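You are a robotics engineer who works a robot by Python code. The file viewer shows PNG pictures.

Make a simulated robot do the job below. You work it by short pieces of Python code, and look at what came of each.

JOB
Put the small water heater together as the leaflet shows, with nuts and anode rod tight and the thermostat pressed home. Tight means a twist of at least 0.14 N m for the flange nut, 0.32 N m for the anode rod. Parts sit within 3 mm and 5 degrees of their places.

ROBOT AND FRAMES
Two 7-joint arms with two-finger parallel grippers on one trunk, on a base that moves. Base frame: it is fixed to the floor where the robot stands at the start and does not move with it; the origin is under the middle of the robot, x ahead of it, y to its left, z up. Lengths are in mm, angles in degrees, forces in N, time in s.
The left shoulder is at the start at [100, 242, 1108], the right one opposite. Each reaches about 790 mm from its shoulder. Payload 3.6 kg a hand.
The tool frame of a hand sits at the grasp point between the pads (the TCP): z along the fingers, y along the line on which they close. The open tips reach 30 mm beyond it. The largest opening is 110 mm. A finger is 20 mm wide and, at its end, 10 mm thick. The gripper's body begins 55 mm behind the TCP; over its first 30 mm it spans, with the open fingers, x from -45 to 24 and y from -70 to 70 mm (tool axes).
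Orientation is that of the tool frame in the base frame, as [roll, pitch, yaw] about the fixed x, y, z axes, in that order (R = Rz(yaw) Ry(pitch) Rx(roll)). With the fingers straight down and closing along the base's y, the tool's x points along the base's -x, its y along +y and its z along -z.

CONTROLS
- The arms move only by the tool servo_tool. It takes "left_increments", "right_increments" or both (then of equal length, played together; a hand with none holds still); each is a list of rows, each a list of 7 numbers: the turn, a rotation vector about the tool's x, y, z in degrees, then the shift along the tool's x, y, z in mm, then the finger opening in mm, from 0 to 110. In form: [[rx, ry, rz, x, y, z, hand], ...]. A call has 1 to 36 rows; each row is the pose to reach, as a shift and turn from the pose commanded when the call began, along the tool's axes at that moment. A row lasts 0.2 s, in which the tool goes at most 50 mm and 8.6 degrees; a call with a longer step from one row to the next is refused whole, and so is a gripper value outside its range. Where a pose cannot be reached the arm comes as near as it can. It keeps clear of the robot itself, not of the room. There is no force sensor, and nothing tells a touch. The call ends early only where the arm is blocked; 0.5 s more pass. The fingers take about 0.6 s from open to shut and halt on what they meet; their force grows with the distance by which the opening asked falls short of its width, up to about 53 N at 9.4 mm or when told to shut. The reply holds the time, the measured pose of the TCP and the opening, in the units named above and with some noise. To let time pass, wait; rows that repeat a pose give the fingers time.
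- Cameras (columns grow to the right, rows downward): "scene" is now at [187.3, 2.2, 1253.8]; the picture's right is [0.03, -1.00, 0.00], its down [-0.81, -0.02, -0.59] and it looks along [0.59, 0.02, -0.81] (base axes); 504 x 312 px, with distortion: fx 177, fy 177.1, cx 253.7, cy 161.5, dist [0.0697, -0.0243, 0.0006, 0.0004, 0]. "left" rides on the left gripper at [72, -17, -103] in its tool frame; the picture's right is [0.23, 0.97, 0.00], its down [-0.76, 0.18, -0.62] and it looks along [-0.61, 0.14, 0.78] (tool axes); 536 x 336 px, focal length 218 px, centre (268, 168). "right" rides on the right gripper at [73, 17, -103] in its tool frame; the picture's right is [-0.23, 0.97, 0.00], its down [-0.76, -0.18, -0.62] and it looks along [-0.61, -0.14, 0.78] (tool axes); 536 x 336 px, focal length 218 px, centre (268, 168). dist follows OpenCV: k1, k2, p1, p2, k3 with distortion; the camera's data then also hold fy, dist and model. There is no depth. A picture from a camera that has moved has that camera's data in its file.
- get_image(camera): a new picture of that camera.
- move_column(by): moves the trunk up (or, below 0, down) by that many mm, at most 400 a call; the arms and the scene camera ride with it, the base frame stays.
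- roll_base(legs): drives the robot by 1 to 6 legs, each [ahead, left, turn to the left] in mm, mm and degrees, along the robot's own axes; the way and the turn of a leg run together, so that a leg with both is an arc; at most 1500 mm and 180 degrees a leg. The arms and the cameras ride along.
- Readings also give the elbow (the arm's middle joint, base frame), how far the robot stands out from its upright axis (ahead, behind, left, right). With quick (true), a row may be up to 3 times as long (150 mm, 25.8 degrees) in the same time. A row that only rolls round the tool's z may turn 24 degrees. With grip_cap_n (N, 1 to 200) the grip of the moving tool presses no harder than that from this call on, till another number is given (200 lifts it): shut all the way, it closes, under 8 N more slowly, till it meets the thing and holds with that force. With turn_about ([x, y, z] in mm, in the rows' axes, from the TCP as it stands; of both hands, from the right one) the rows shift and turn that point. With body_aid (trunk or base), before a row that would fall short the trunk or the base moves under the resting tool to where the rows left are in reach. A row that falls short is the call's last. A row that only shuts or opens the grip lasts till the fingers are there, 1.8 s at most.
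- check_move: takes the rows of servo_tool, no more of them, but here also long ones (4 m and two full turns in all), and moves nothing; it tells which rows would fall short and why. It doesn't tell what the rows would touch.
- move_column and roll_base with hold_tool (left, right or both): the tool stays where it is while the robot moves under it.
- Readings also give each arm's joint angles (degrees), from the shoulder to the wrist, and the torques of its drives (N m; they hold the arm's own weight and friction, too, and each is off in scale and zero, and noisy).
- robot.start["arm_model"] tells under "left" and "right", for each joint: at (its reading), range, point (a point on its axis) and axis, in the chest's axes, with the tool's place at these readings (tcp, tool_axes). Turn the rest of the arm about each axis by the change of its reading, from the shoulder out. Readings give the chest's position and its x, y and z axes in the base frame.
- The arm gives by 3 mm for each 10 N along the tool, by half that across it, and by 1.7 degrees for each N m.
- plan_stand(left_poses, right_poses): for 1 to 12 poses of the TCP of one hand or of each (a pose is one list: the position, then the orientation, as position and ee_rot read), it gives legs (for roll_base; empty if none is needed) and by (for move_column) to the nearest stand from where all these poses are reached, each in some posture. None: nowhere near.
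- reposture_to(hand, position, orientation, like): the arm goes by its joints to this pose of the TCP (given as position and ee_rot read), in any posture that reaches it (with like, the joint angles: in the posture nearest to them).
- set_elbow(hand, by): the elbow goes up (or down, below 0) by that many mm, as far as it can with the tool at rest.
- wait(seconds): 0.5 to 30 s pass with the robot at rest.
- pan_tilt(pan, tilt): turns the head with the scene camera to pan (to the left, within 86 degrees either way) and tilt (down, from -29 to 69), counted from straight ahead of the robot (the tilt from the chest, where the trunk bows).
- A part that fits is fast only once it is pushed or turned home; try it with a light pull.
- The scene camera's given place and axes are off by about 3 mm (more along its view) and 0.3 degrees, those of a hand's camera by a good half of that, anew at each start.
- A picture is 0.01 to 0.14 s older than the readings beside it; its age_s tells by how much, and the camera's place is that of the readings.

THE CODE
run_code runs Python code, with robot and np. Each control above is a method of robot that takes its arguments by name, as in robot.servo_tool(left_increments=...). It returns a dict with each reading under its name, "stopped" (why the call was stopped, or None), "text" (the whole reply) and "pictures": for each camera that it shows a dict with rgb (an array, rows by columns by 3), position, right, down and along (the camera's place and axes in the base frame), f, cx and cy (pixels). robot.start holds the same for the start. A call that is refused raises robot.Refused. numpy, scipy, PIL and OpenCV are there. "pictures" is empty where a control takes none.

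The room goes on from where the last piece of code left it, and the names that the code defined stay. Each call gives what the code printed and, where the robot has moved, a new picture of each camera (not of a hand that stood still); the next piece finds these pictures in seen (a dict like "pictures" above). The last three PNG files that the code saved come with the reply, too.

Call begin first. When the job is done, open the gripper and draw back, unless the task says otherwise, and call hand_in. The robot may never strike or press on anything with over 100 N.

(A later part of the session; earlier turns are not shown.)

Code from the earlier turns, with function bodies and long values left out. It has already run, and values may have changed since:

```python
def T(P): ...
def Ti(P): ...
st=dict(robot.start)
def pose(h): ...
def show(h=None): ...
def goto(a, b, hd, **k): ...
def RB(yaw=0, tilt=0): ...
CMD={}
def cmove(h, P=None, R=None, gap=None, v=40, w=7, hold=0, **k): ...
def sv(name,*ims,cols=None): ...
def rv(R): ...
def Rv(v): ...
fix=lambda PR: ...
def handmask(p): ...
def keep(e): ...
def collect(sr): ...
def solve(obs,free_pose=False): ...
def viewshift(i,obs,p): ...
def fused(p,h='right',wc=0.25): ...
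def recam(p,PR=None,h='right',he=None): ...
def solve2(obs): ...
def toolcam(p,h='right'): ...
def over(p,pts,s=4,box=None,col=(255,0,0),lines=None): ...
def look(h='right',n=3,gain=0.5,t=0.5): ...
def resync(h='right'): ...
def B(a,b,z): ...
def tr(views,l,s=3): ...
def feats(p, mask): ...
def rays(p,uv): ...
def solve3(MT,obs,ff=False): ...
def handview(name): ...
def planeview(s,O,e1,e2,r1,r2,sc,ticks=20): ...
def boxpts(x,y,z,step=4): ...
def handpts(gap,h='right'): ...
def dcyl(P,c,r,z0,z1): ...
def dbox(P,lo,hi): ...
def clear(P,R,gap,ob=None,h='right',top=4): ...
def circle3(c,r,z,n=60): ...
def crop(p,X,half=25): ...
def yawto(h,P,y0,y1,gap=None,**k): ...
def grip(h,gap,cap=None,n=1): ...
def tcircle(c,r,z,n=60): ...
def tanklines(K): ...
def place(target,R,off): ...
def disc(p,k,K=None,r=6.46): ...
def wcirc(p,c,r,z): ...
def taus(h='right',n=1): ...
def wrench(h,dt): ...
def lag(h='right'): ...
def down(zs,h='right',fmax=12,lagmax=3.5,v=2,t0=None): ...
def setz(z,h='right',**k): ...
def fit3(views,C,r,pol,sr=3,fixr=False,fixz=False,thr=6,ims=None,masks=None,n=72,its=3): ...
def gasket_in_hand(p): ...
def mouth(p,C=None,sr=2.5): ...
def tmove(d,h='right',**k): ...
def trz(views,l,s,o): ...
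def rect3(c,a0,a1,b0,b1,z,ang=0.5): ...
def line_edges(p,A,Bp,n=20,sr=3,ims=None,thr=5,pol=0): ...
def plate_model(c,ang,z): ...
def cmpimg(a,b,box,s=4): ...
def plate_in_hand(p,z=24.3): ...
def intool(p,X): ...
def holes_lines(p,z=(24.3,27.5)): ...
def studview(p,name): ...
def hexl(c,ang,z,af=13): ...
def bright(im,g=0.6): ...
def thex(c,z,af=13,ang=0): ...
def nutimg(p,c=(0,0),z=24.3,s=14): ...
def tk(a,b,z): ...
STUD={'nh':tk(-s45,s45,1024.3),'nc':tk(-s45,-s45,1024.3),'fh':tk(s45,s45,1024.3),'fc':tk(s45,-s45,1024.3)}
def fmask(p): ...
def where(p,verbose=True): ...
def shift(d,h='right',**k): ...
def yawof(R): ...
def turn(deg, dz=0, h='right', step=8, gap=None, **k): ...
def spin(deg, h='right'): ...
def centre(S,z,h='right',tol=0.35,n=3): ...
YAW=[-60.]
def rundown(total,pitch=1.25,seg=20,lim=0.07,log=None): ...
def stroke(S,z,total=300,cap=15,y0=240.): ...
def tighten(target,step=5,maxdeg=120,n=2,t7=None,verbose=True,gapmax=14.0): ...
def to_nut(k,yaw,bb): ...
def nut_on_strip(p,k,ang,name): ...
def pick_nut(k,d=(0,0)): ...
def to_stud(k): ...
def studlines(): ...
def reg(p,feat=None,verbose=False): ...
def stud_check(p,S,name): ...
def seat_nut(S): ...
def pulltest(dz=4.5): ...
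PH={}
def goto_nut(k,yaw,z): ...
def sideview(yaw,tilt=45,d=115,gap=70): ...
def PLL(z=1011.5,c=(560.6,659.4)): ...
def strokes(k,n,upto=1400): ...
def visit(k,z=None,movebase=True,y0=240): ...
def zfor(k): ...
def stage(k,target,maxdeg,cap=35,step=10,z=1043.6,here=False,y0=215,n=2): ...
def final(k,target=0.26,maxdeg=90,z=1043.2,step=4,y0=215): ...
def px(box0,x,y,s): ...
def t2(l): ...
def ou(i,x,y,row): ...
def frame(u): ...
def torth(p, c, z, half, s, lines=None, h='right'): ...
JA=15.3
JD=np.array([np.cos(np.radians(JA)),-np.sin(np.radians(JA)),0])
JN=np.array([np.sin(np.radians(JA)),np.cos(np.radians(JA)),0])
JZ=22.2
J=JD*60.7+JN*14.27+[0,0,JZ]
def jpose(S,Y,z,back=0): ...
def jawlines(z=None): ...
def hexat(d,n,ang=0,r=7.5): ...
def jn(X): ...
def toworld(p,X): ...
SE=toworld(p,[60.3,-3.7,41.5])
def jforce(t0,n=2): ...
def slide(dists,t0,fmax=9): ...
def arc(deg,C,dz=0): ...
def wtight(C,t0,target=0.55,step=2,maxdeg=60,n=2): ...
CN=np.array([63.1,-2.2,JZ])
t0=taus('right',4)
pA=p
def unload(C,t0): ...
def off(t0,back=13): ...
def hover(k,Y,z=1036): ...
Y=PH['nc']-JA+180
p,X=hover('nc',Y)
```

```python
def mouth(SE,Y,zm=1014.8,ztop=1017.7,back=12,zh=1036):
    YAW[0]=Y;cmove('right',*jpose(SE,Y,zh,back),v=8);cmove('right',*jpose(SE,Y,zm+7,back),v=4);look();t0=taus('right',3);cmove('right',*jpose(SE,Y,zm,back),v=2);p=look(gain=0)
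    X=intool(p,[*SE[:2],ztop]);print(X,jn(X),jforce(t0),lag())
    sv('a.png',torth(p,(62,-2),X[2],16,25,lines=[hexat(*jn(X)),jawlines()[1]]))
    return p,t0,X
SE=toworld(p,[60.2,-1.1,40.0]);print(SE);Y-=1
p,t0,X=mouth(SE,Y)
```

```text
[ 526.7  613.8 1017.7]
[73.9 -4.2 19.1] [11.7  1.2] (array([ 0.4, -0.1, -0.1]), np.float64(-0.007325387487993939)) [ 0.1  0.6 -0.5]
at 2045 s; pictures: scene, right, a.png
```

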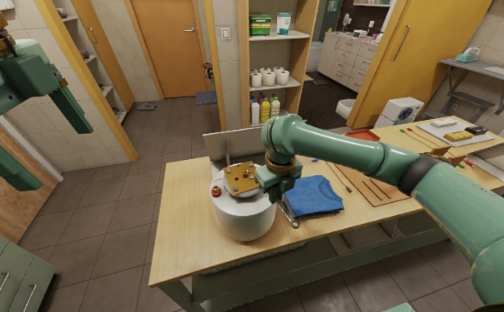

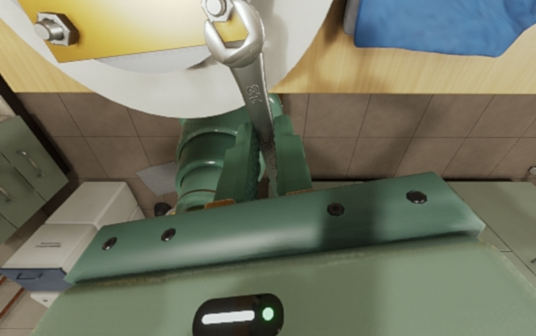

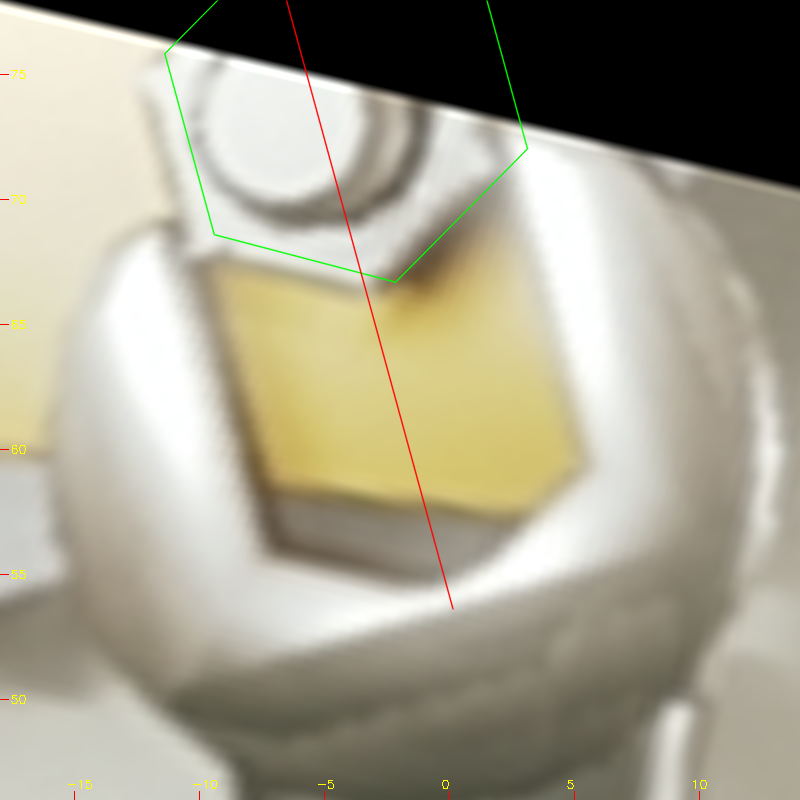

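```python
ok=slide([2,2,2,2,2,1.5],t0);pA=look(gain=0)
if ok:
    t0=taus('right',4);d,Tn=wtight(CN,t0,0.55,1,30);p=look(gain=0)
    unload(CN,t0)
sv('a.png',torth(pA,(62,-2),19.5,16,25,lines=jawlines()),torth(p,(62,-2),19.5,16,25,lines=jawlines()))
```

```text
F d,n,up [ 0.4 -0.6  0.6] T -0.07 lag d,n -0.7 0.7
F d,n,up [-0.2  0.2 -0.5] T 0.01 lag d,n -0.3 -1.5
F d,n,up [-1.6 -0.   0.6] T 0.11 lag d,n -0.8 -0.9
F d,n,up [-1.7 -1.3 -0.8] T 0.09 lag d,n -1.0 -0.1
F d,n,up [ 1.3 -1.6 -0. ] T -0.01 lag d,n -0.6 -0.8
F d,n,up [-1.  -1.3 -0.3] T 0.07 lag d,n -0.8 1.0
1 F [ 0.5  0.6 -0.1] T -0.01 t7 -0.04 rot lag -0.2 gap 12.9
2 F [-0.3  1.1 -0.8] T 0.06 t7 -0.03 rot lag -0.1 gap 12.9
3 F [ 0.3  2.3 -1.7] T 0.25 t7 0.04 rot lag -0.3 gap 12.9
4 F [1.7 2.5 1. ] T 0.1 t7 0.01 rot lag -0.3 gap 12.9
5 F [ 0.   3.1 -1. ] T 0.3 t7 0.07 rot lag -0.2 gap 12.9
6 F [ 0.6  2.7 -0.3] T 0.21 t7 -0.04 rot lag -0.0 gap 12.9
7 F [ 0.4  4.1 -1.2] T 0.36 t7 0.07 rot lag -0.1 gap 12.9
8 F [ 0.6  4.5 -1.7] T 0.36 t7 0.04 rot lag -0.0 gap 12.9
9 F [ 0.   4.  -0.7] T 0.26 t7 -0.04 rot lag -0.1 gap 12.9
10 F [-1.6  2.5 -1.3] T 0.16 t7 -0.13 rot lag 0.3 gap 12.9
11 F [-1.3  0.2  0.2] T 0.13 t7 0.06 rot lag -0.2 gap 12.9
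12 F [-0.4  2.7  2.1] T 0.23 t7 0.03 rot lag -0.1 gap 12.9
13 F [0.4 4.6 2. ] T 0.35 t7 0.03 rot lag 0.2 gap 12.9
14 F [-2.3  4.6  0.7] T 0.46 t7 0.17 rot lag -0.0 gap 12.9
15 F [-1.7  3.  -0.3] T 0.28 t7 -0.04 rot lag -0.1 gap 12.9
16 F [-2.6  3.6 -0.6] T 0.4 t7 0.13 rot lag -0.2 gap 12.9
17 F [-1.2  2.5  0.7] T 0.33 t7 0.21 rot lag -0.2 gap 12.9
18 F [-2.1  3.2  0.1] T 0.42 t7 0.19 rot lag -0.2 gap 12.9
19 F [-2.3  4.   2. ] T 0.36 t7 0.0 rot lag 0.1 gap 12.9
20 F [-2.7  4.4  0.8] T 0.47 t7 0.12 rot lag -0.0 gap 12.9
21 F [-1.4  3.   1. ] T 0.28 t7 0.09 rot lag 0.1 gap 12.9
22 F [-0.7  3.3 -1.3] T 0.45 t7 0.28 rot lag -0.3 gap 12.9
23 F [-1.   2.9  0.7] T 0.38 t7 0.12 rot lag -0.2 gap 12.9
24 F [-1.3  2.4 -0.9] T 0.39 t7 0.1 rot lag -0.1 gap 12.9
25 F [-0.5  2.5  0.1] T 0.38 t7 0.13 rot lag -0.1 gap 12.9
26 F [-1.3  2.7 -1.3] T 0.33 t7 0.16 rot lag -0.1 gap 12.9
27 F [-1.4  2.3  0.8] T 0.21 t7 0.0 rot lag 0.2 gap 12.9
28 F [-3.1  4.2 -1.8] T 0.41 t7 0.01 rot lag -0.2 gap 12.9
29 F [-2.5  3.   0.7] T 0.38 t7 0.09 rot lag -0.3 gap 12.9
30 F [-3.7  4.5  0.4] T 0.45 t7 0.07 rot lag -0.2 gap 12.9
unload [-4.3  3.9  1. ] 0.28
unload [-2.4  2.2 -1.2] 0.15
unload [-1.8  0.9 -0.1] -0.01
at 2095 s; pictures: scene, right, a.png
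```

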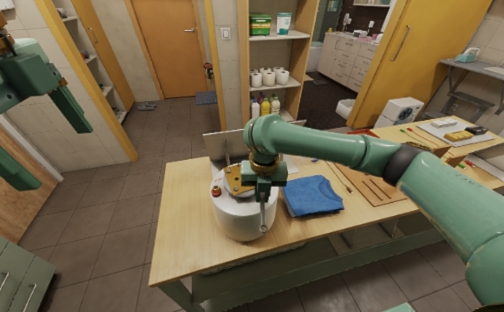

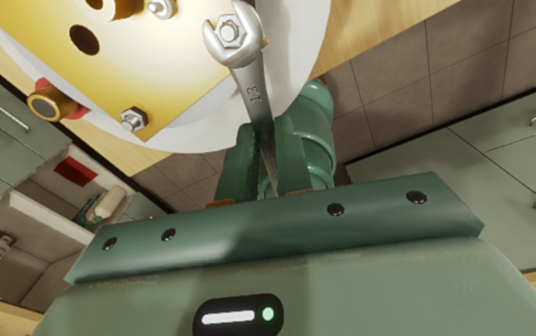

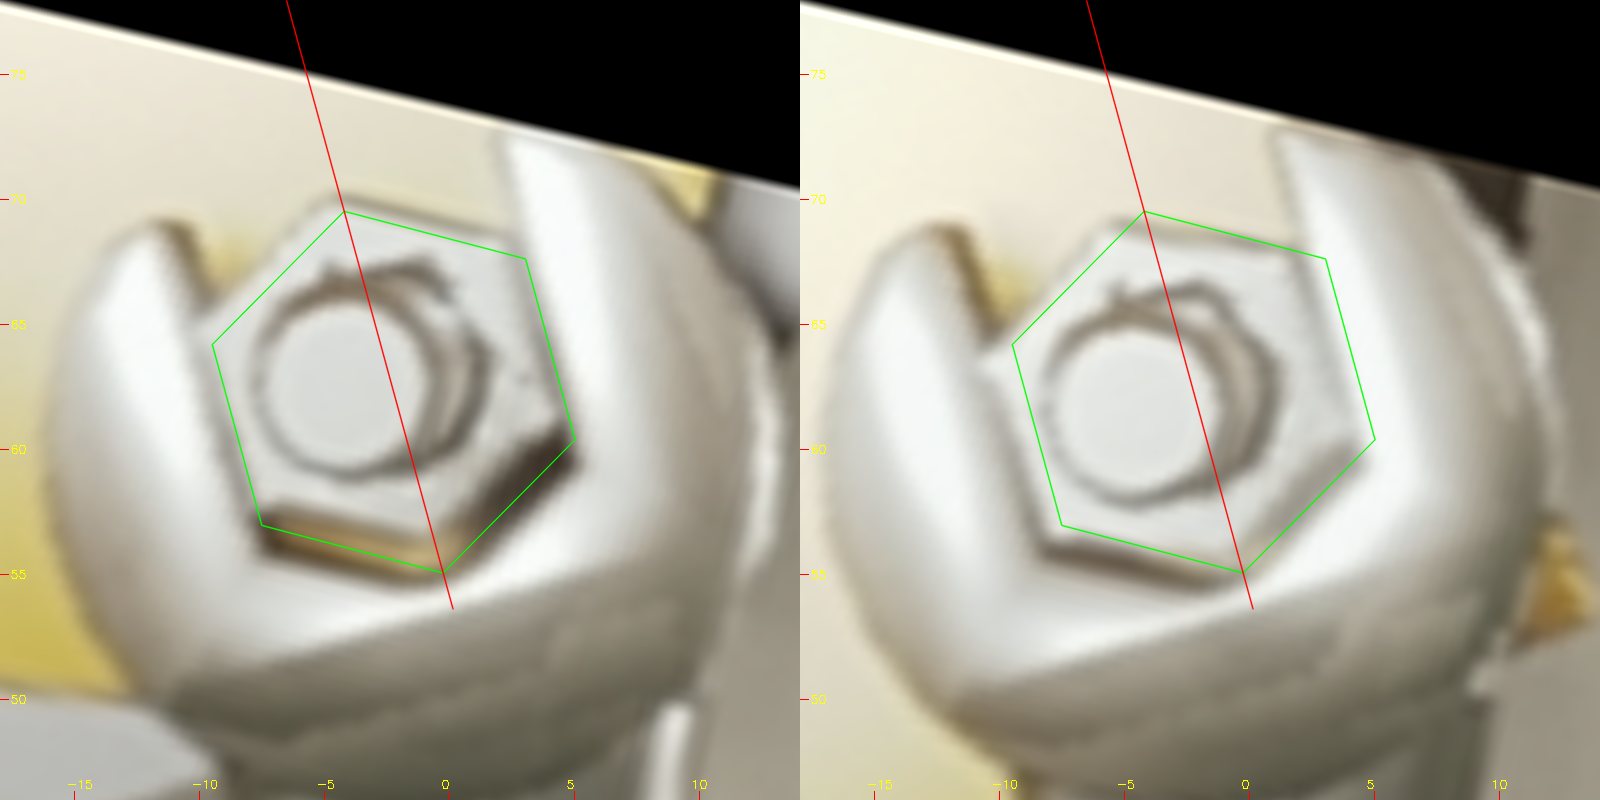

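```python
CN=np.array([62.4,-2.7,JZ]);print(YAW)
d,Tn=wtight(CN,t0,0.65,1,int(YAW[0]-140));p=look(gain=0);Yend=YAW[0]
unload(CN,t0);print(Yend,YAW)
sv('a.png',torth(p,(62,-2),19.5,16,25,lines=jawlines()))
```

```text
[165.09999999999997]
1 F [-3.4  3.   0.3] T 0.27 t7 0.02 rot lag -0.0 gap 12.9
2 F [-2.1  5.5 -1.7] T 0.52 t7 0.08 rot lag -0.2 gap 12.9
3 F [-0.7  2.8  0.6] T 0.26 t7 -0.02 rot lag 0.1 gap 12.9
4 F [-3.7  5.9  0.9] T 0.5 t7 0.07 rot lag -0.0 gap 12.9
5 F [-3.7  4.4  0.5] T 0.36 t7 -0.04 rot lag 0.1 gap 12.9
6 F [-3.3  4.9 -0.4] T 0.42 t7 -0.04 rot lag -0.3 gap 12.9
7 F [-2.8  4.7 -1.9] T 0.44 t7 0.08 rot lag 0.1 gap 12.9
8 F [-2.9  4.3 -1.7] T 0.36 t7 0.04 rot lag -0.1 gap 12.9
9 F [-2.3  4.3  0.6] T 0.43 t7 0.11 rot lag 0.0 gap 12.9
10 F [-3.2  5.2 -1.4] T 0.41 t7 -0.03 rot lag -0.2 gap 12.9
11 F [-2.1  3.9  0.9] T 0.45 t7 0.15 rot lag -0.3 gap 12.9
12 F [-2.3  3.9 -0.8] T 0.46 t7 0.17 rot lag -0.3 gap 12.9
13 F [-2.7  5.5 -2. ] T 0.49 t7 0.15 rot lag -0.2 gap 12.9
14 F [-2.7  4.4 -0.6] T 0.4 t7 0.0 rot lag -0.1 gap 12.9
15 F [-2.5  4.5 -0.4] T 0.36 t7 -0.06 rot lag -0.0 gap 12.9
16 F [-2.8  4.7 -0.6] T 0.48 t7 0.13 rot lag 0.1 gap 12.9
17 F [-4.6  6.4 -0.2] T 0.54 t7 -0.06 rot lag -0.1 gap 12.9
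18 F [-4.5  6.8 -1.4] T 0.6 t7 0.04 rot lag 0.1 gap 12.9
19 F [-4.2  6.8 -2.3] T 0.58 t7 0.08 rot lag -0.3 gap 12.9
20 F [-4.1  5.7 -2.1] T 0.53 t7 0.07 rot lag -0.3 gap 12.9
21 F [-3.4  5.6 -0.4] T 0.48 t7 0.08 rot lag -0.2 gap 12.9
22 F [-3.1  6.  -2.2] T 0.53 t7 0.0 rot lag -0.1 gap 12.9
23 F [-2.8  5.4 -1.6] T 0.52 t7 0.1 rot lag -0.1 gap 12.9
24 F [-3.1  6.2 -1.7] T 0.58 t7 0.1 rot lag -0.0 gap 12.9
25 F [-3.8  6.3 -2.9] T 0.46 t7 -0.08 rot lag 0.3 gap 12.9
unload [-3.4  5.4 -3.2] 0.39
unload [-2.4  2.5 -2. ] 0.07
140.09999999999997 [140.79999999999995]
at 2149 s; pictures: scene, right, a.png
```

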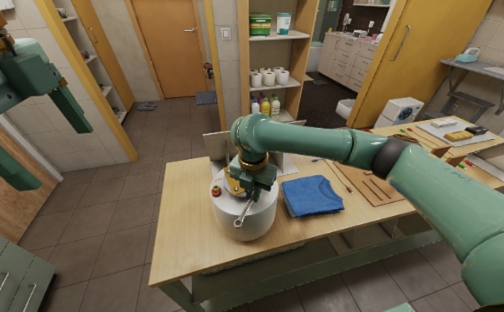

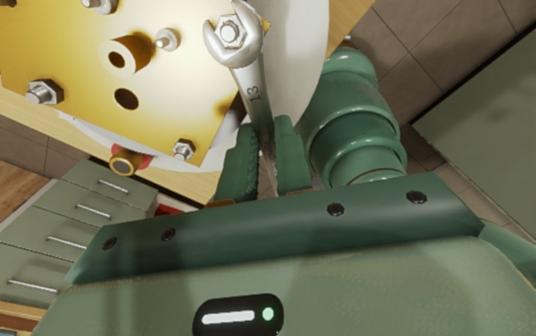

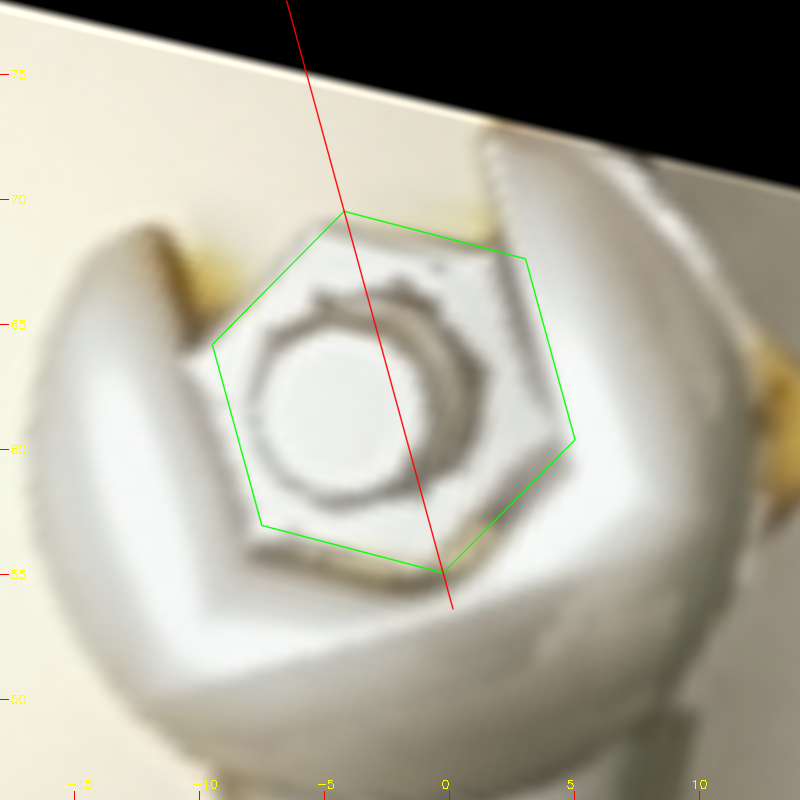

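```python
PH['nc']=(Yend+JA+3.0)%60
off(t0)
Y=PH['fh']-JA+120;p,X=hover('fh',Y)
```

```text
OFF right 4.3 0.5 
F d,n,up [ 3.6  3.5 -0.9] T 0.14 lag d,n 1.6 0.2
F d,n,up [ 3.4  3.  -0.5] T 0.09 lag d,n 2.1 1.0
F d,n,up [ 1.2  1.4 -2.4] T 0.07 lag d,n 1.4 -0.5
F d,n,up [ 1.9  4.1 -2. ] T 0.17 lag d,n 1.4 0.1
right [693.7, 599.0, 1057.3] [-179.8, 0.1, -49.2] gap 12.9 q [81.7, 9.4, -74.8, 79.3, 118.0, -124.1, -33.4] elb [501.7, 386.7, 1202.4]
base [209.8, 722.3, -13.1] out [567.0, 308.0, 499.0, 334.0] chest [244.7, 714.7, 1270.2] trav [-383.0, 380.0] t 2160.8
[61.7 -3.  40.1] [-0.4 -0.8]
at 2161 s; pictures: scene, right, a.png
```

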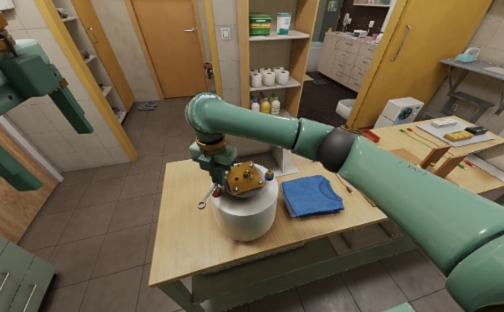

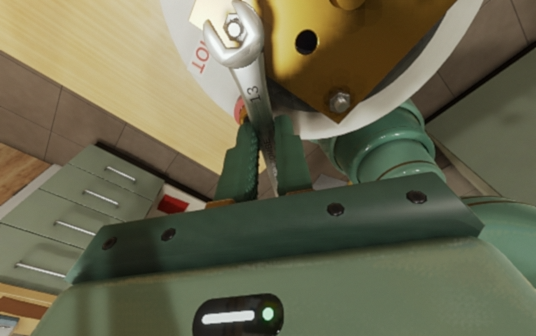

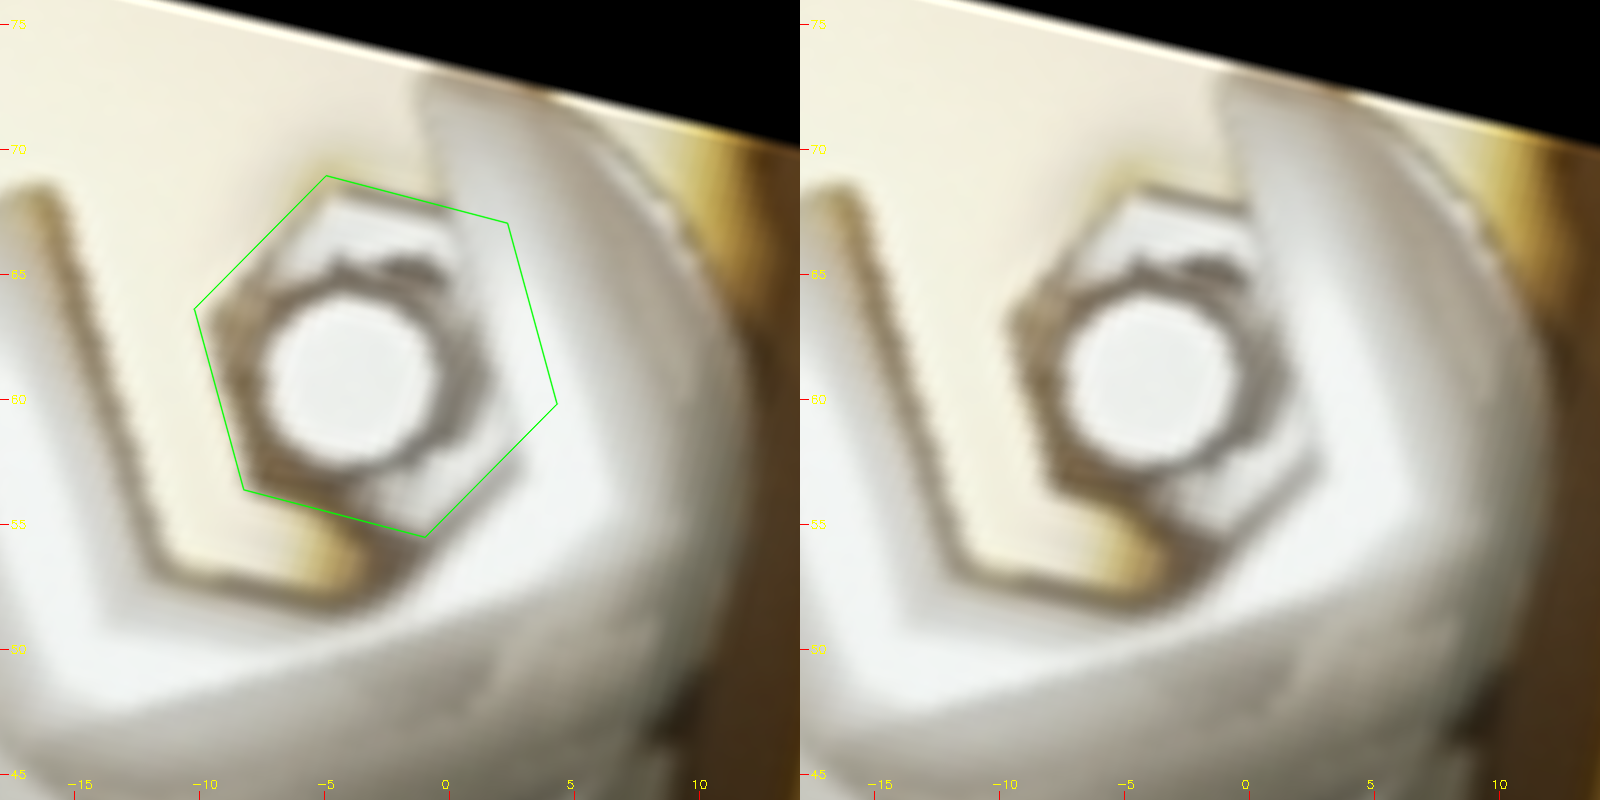

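```python
SE=toworld(p,[61.4,-2.5,40.1]);print(SE);Y+=1.5
p,t0,X=mouth(SE,Y)
```

```text
[ 594.9  703.7 1017.7]
[73.2 -5.3 19.6] [11.3 -0.1] (array([ 0.8, -0.8, -0.1]), np.float64(-0.03467496095973134)) [0.7 0.3 0.7]
at 2167 s; pictures: scene, right, a.png
```

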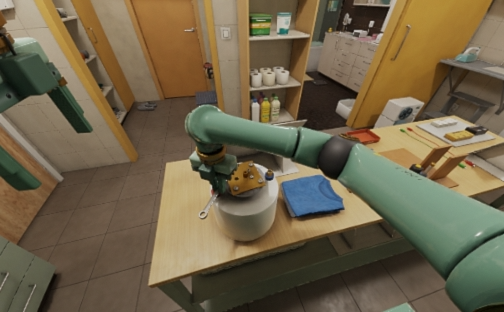

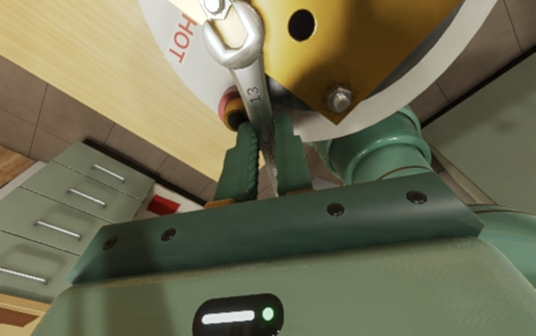

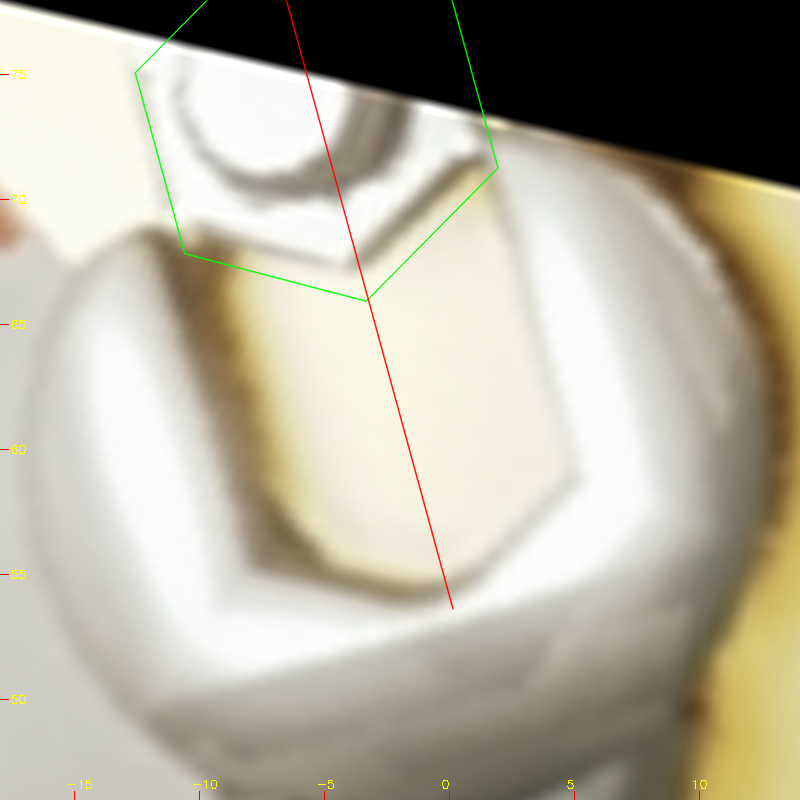

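```python
def wtight(C,t0,target=0.75,step=1,maxdeg=60,n=2):
    done=0;lg=[]
    while done<maxdeg:
        arc(step,C);done+=step;F,Tn=jforce(t0,n)
        if Tn>target*0.85:F,Tn=jforce(t0,4)
        lg.append(round(float(Tn),2))
        if Tn>=target or abs(F[1])>14 or abs(F[0])>12:break
    print('turned',done,lg,'F',F,'t7',round(st['right_joint torques'][6]-t0[6],2))
    return done,Tn
def doit(t0,maxdeg,target=0.75,dist=11.5,C=None):
    ok=slide([2,2,2,2,2,dist-10],t0);pA=look(gain=0);p=pA;Ye=YAW[0];Tn=0
    if ok:
        t0=taus('right',4);d,Tn=wtight(CN if C is None else C,t0,target,1,maxdeg);p=look(gain=0);Ye=YAW[0]
        unload(CN if C is None else C,t0)
    sv('a.png',torth(pA,(62,-2),19.5,16,25,lines=jawlines()),torth(p,(62,-2),19.5,16,25,lines=jawlines()))
    return t0,Ye,Tn
t0,Ye,Tn=doit(t0,60,dist=12.3);print(Ye)
```

```text
F d,n,up [0.3 0.1 0.1] T -0.01 lag d,n -0.8 -1.3
F d,n,up [ 0.2  1.2 -0.2] T 0.05 lag d,n -1.2 -1.1
F d,n,up [ 0.8 -1.7  0.4] T -0.08 lag d,n 0.1 -0.2
F d,n,up [0.7 0.2 0. ] T 0.07 lag d,n -0.4 -0.2
F d,n,up [ 0.5 -2.   0.3] T -0.09 lag d,n 0.0 -0.2
F d,n,up [ 0.7  0.  -0. ] T 0.01 lag d,n -0.7 -1.0
turned 60 [0.07, 0.02, -0.0, -0.01, 0.29, 0.36, 0.39, 0.41, 0.36, 0.3, 0.4, 0.31, 0.48, 0.33, 0.43, 0.34, 0.45, 0.36, 0.41, 0.51, 0.35, 0.35, 0.44, 0.4, 0.55, 0.55, 0.59, 0.52, 0.57, 0.5, 0.49, 0.53, 0.58, 0.58, 0.57, 0.5, 0.5, 0.52, 0.36, 0.63, 0.58, 0.61, 0.52, 0.54, 0.56, 0.55, 0.53, 0.61, 0.6, 0.62, 0.42, 0.51, 0.5, 0.47, 0.64, 0.48, 0.59, 0.62, 0.6, 0.57] F [-5.4  3.6 -1.3] t7 0.21
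unload [-5.3  2.5 -0.5] 0.41
unload [-4.7  2.6 -3.2] 0.3
unload [-6.  -1.  -2.3] 0.03
85.19999999999999
at 2253 s; pictures: scene, right, a.png
```

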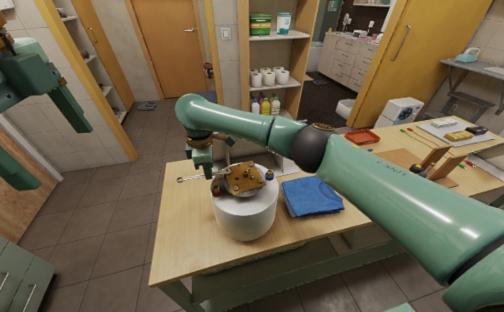

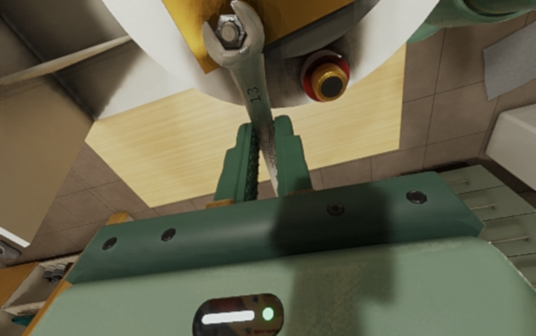

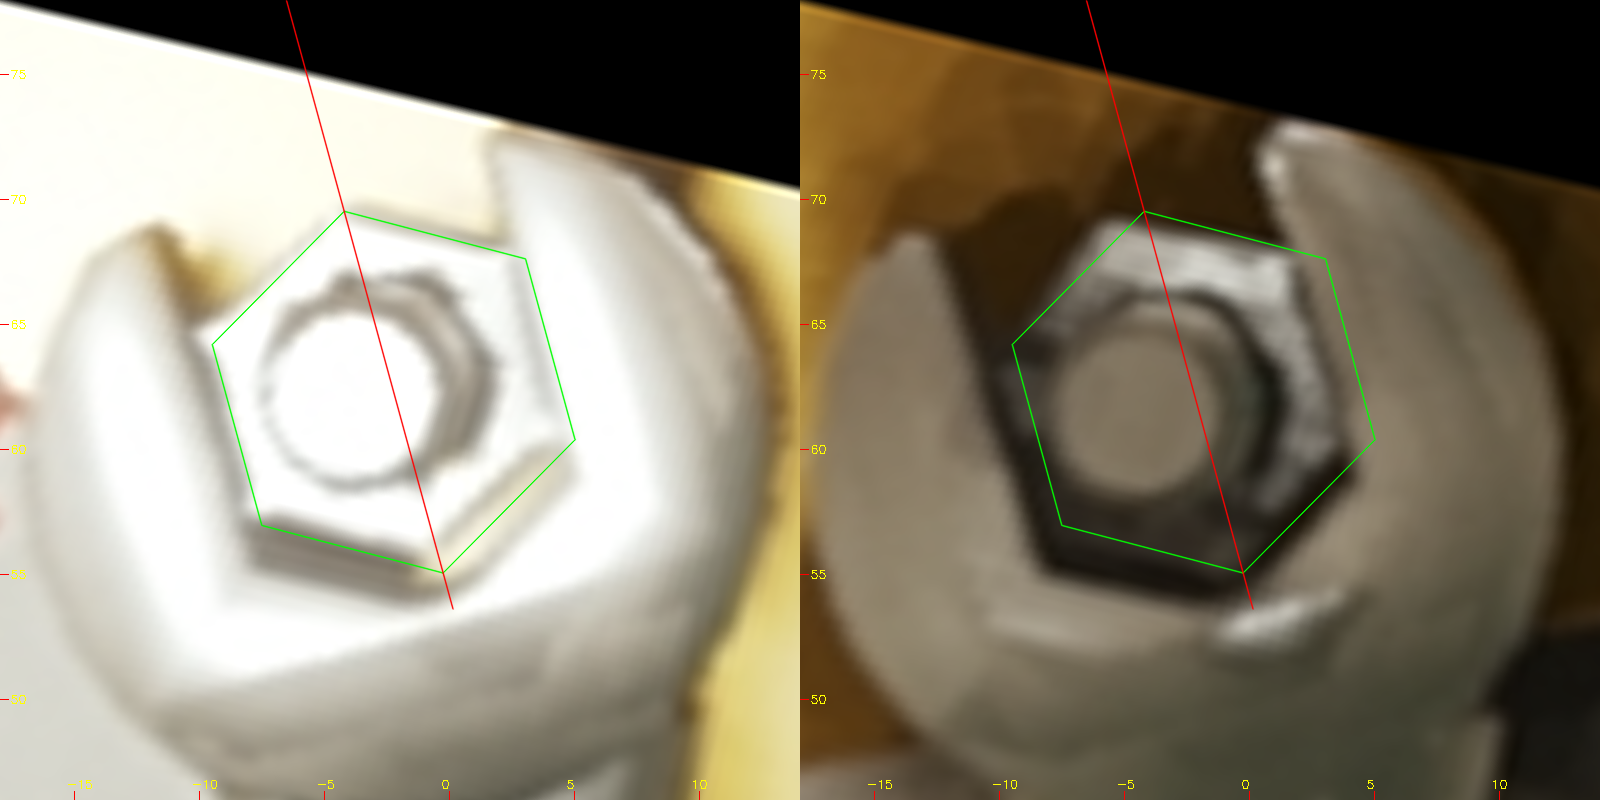

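```python
slide([-0.7],t0);CN=np.array([62.2,-3.0,JZ])
d,Tn=wtight(CN,t0,0.85,1,32);p=look(gain=0);Ye=YAW[0]
unload(CN,t0);print(Ye,YAW)
sv('a.png',torth(p,(62,-2),19.5,16,25,lines=jawlines()))
```

```text
F d,n,up [-3.   0.3 -0.9] T 0.13 lag d,n 0.8 -0.5
turned 27 [0.3, 0.59, 0.56, 0.55, 0.6, 0.65, 0.68, 0.65, 0.57, 0.65, 0.7, 0.66, 0.64, 0.71, 0.72, 0.72, 0.58, 0.67, 0.56, 0.62, 0.71, 0.77, 0.59, 0.75, 0.76, 0.74, 0.99] F [-2.2  6.8 -1.4] t7 0.54
unload [-2.3  6.6 -1.2] 0.99
unload [-2.   4.  -1.9] 0.4
unload [-1.7  2.5 -3.4] 0.2
unload [-3.2  2.2 -2. ] 0.1
59.63670679822617 [np.float64(62.84065907546351)]
at 2316 s; pictures: scene, right, a.png
```

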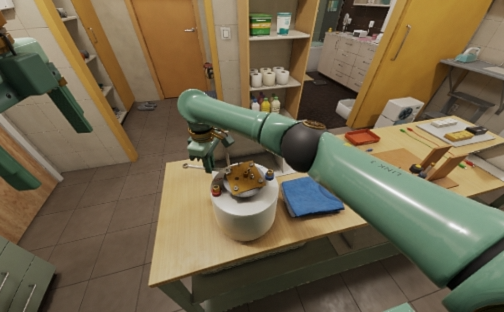

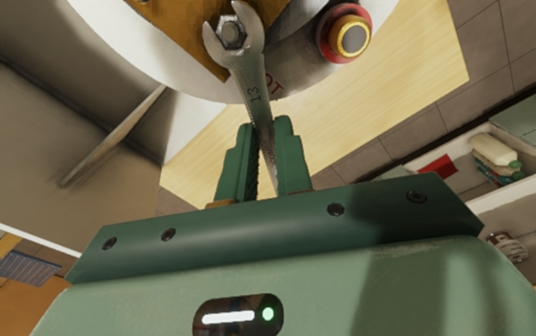

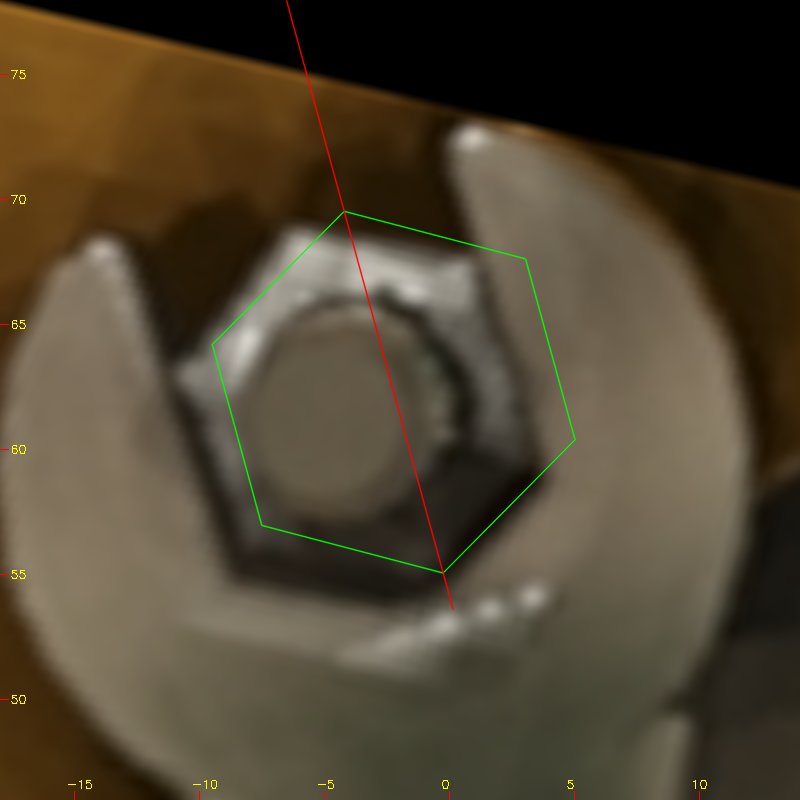

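```python
PH['fh']=20.
off(t0)
cmove('right',B(540,700,1120),RB(120));YAW[0]=120.;goto(50,640,0);resync()
Y=PH['fc']-JA+240;p,X=hover('fc',Y)
```

```text
F d,n,up [ 1.1  2.8 -1.6] T 0.19 lag d,n 2.7 -1.7
F d,n,up [ 1.4  4.2 -2.2] T 0.16 lag d,n 1.3 -1.5
F d,n,up [ 0.6  3.2 -1.8] T 0.14 lag d,n 2.5 -1.7
F d,n,up [ 1.7  4.1 -2. ] T 0.16 lag d,n 2.8 -1.7
base bench [ 52.8 640. ] 0.3000000000000007
right [702.6, 418.3, 1058.2] [-179.9, 0.3, 63.1] gap 12.9 q [73.7, 11.4, -57.9, 74.2, 115.2, -140.2, -149.8] elb [472.2, 262.5, 1168.8]
base [193.4, 612.5, -12.5] out [597.0, 313.0, 499.0, 356.0] chest [226.9, 605.1, 1266.9] trav [-382.0, 381.0] t 2336.3
[63.3 -2.4 40. ] [1.  0.1]
at 2336 s; pictures: scene, right, left, a.png
```

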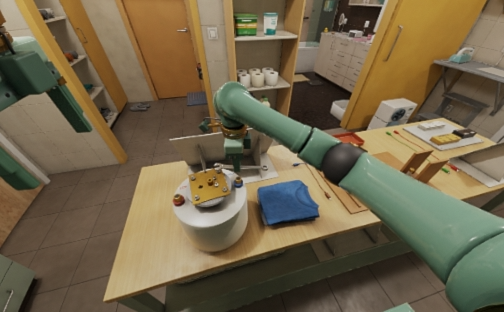

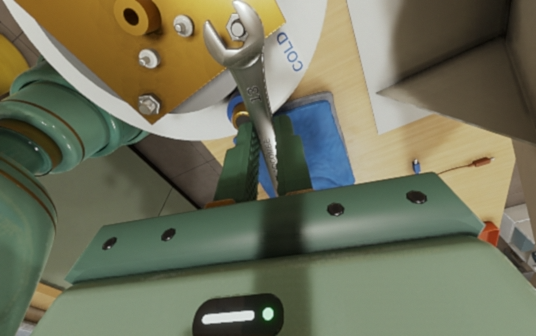

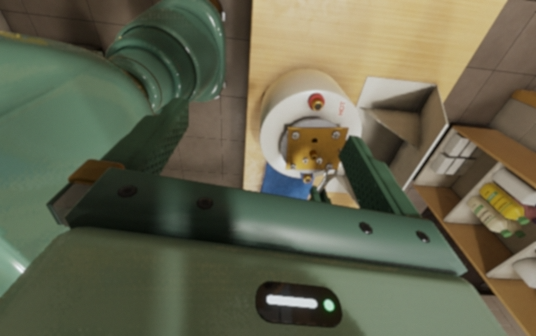

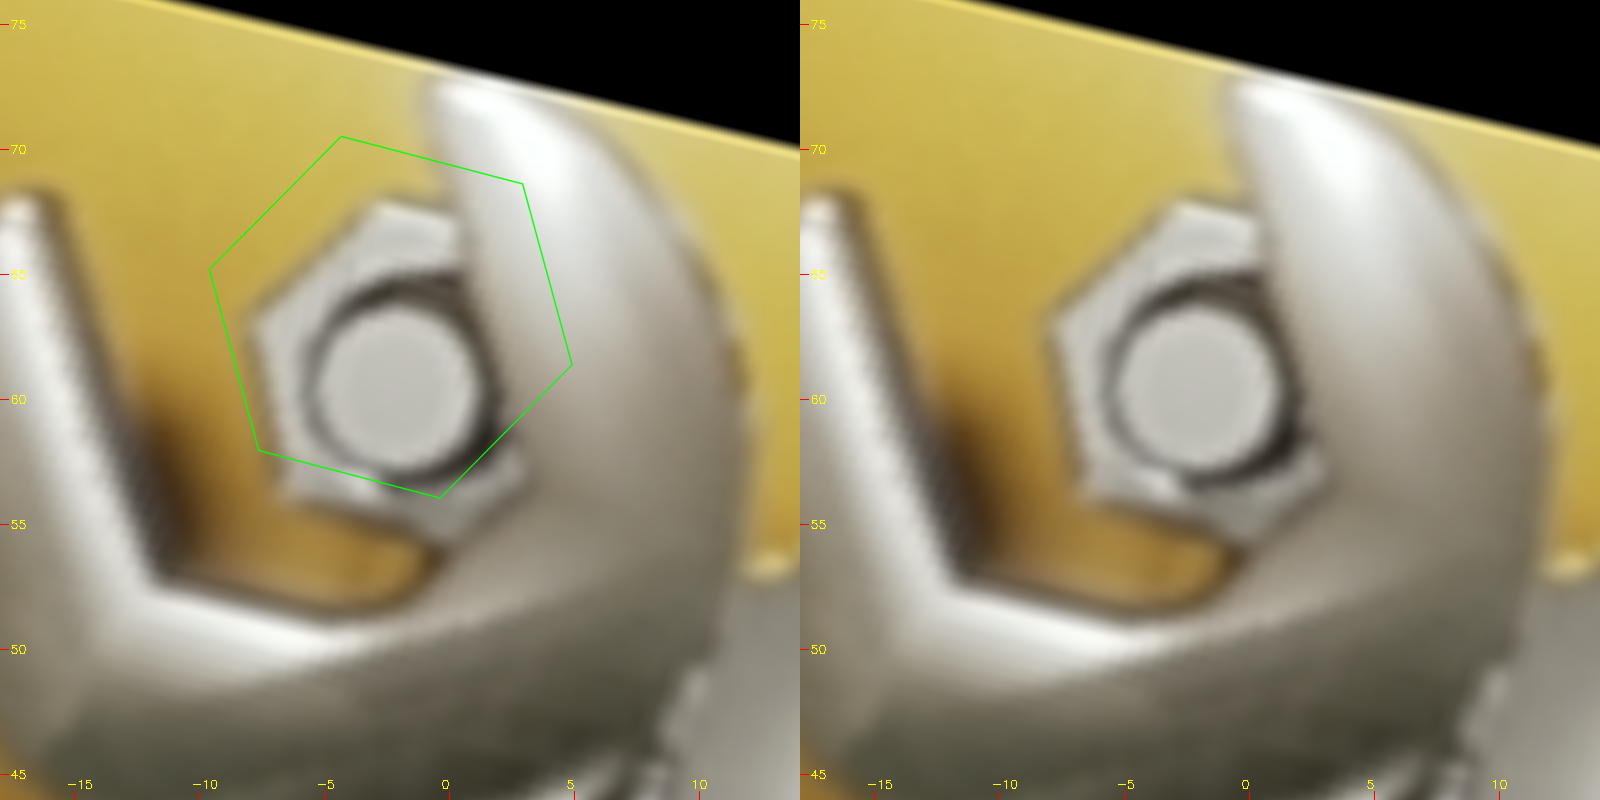

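```python
SE=toworld(p,[61.1,-0.7,40.0]);print(SE);Y-=3.5
p,t0,X=mouth(SE,Y)
```

```text
[ 607.2  622.9 1017.7]
[73.5 -5.7 20.8] [11.7 -0.4] (array([-0.1, -0.6,  0.7]), np.float64(0.06118345356510974)) [ 1.  -0.6  1.2]
at 2342 s; pictures: scene, right, a.png
```

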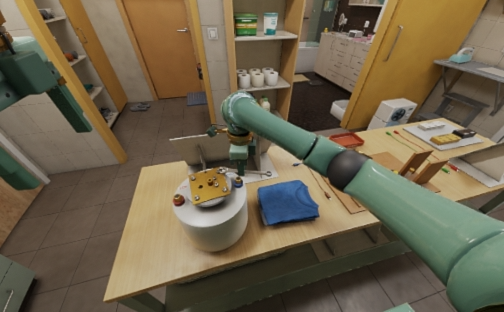

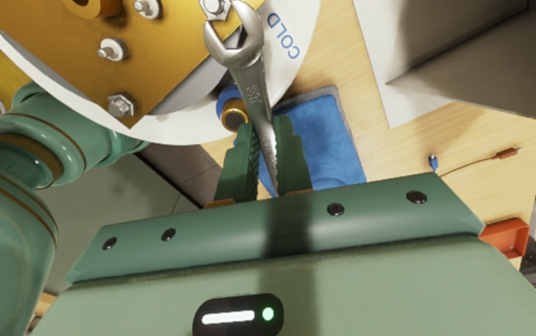

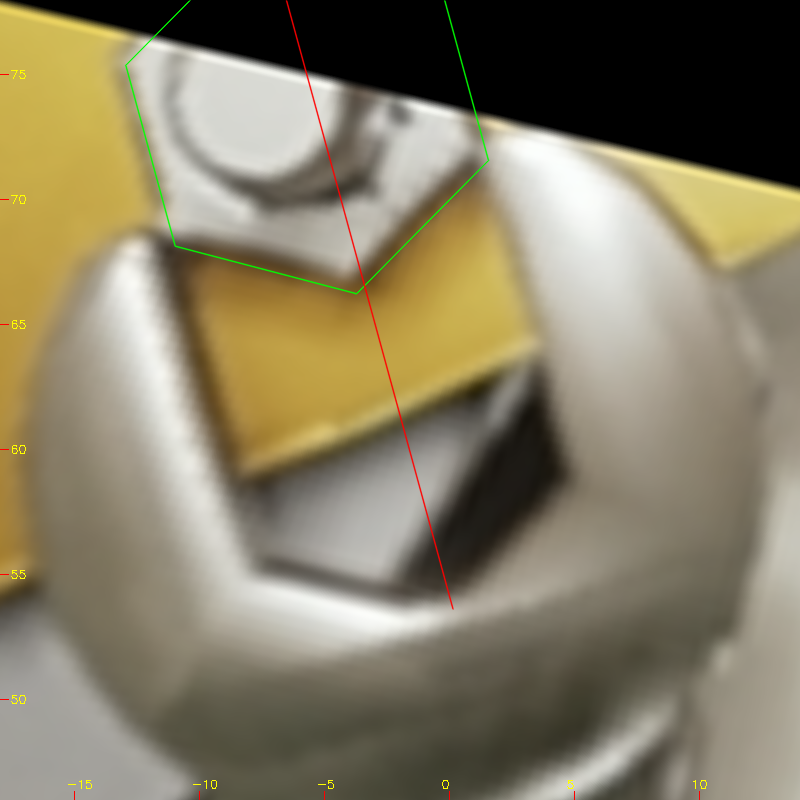

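```python
setz(CMD['right'][0][2]-0.5,v=1)
t0,Ye,Tn=doit(t0,29,target=0.85,dist=12.0);print(Ye)
```

```text
F d,n,up [-1.1 -2.   0. ] T -0.01 lag d,n 0.5 1.1
F d,n,up [-1.3 -0.5  0.1] T 0.03 lag d,n -0.8 0.1
F d,n,up [-2.  -3.  -0.2] T -0.02 lag d,n -0.2 0.5
F d,n,up [-1.3 -1.5  0.5] T 0.01 lag d,n -0.9 -0.5
F d,n,up [-2.4 -3.2 -0.4] T -0.03 lag d,n -0.9 1.4
F d,n,up [-1.2 -2.   1.9] T -0.02 lag d,n 1.0 -1.0
turned 29 [-0.02, 0.05, 0.19, 0.19, 0.31, 0.22, 0.23, 0.21, 0.34, 0.26, 0.19, 0.18, 0.25, 0.1, 0.24, 0.21, 0.24, 0.16, 0.24, 0.29, 0.28, 0.23, 0.3, 0.23, 0.26, 0.23, 0.28, 0.27, 0.39] F [-6.4  0.2  2.9] t7 0.3
unload [-6.1 -0.8  1.6] 0.18
unload [-2.4 -2.   0.1] -0.09
223.2
at 2383 s; pictures: scene, right, a.png
```

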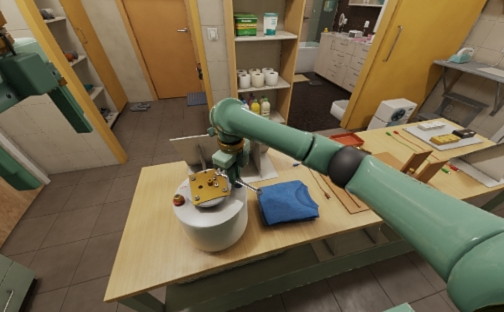

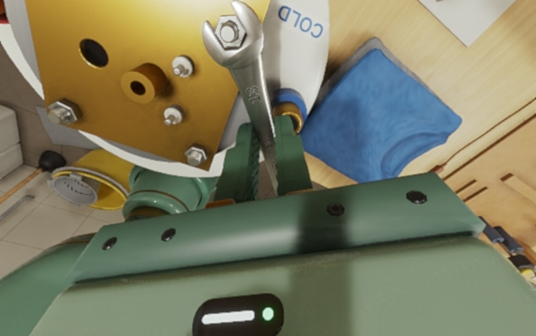

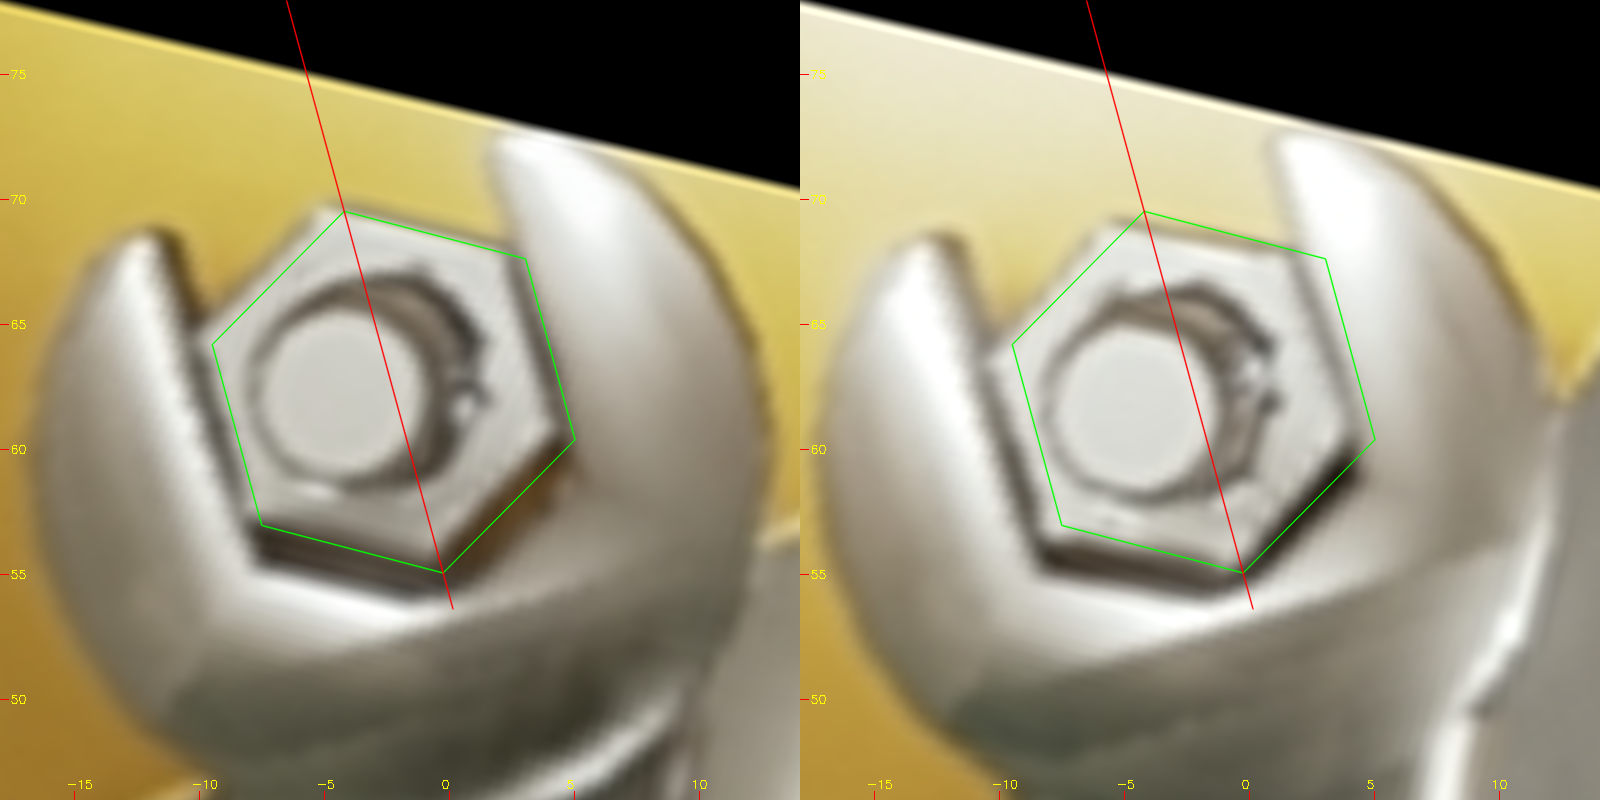

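```python
PH['fc']=(Ye+JA+3)%60
off(t0);goto(50,760,0);resync()
Y=PH['nc']-JA+180-0.7;p,X=hover('nc',Y);print(Y)
```

```text
F d,n,up [ 0.  -2.9  0.4] T -0.1 lag d,n 1.2 -1.1
F d,n,up [ 0.7 -2.5  1.6] T -0.09 lag d,n 0.7 -1.5
F d,n,up [ 0.9 -1.7  0.2] T -0.06 lag d,n 1.8 -1.0
F d,n,up [-0.2 -3.2  0.3] T -0.17 lag d,n 0.1 -1.1
base bench [ 54.4 760.3] 0.10000000000000142
right [591.0, 469.9, 1057.5] [-179.9, 0.0, 9.4] gap 12.9 q [76.3, 41.1, -71.0, 114.5, 124.9, -126.8, -87.3] elb [412.6, 247.9, 1195.0]
base [221.5, 729.2, -12.7] out [516.0, 311.0, 499.0, 496.0] chest [250.4, 720.5, 1268.6] trav [-383.0, 380.0] t 2398.2
[61.3 -2.3 40.1] [-0.9 -0.4]
202.39999999999998
at 2398 s; pictures: scene, right, left, a.png
```

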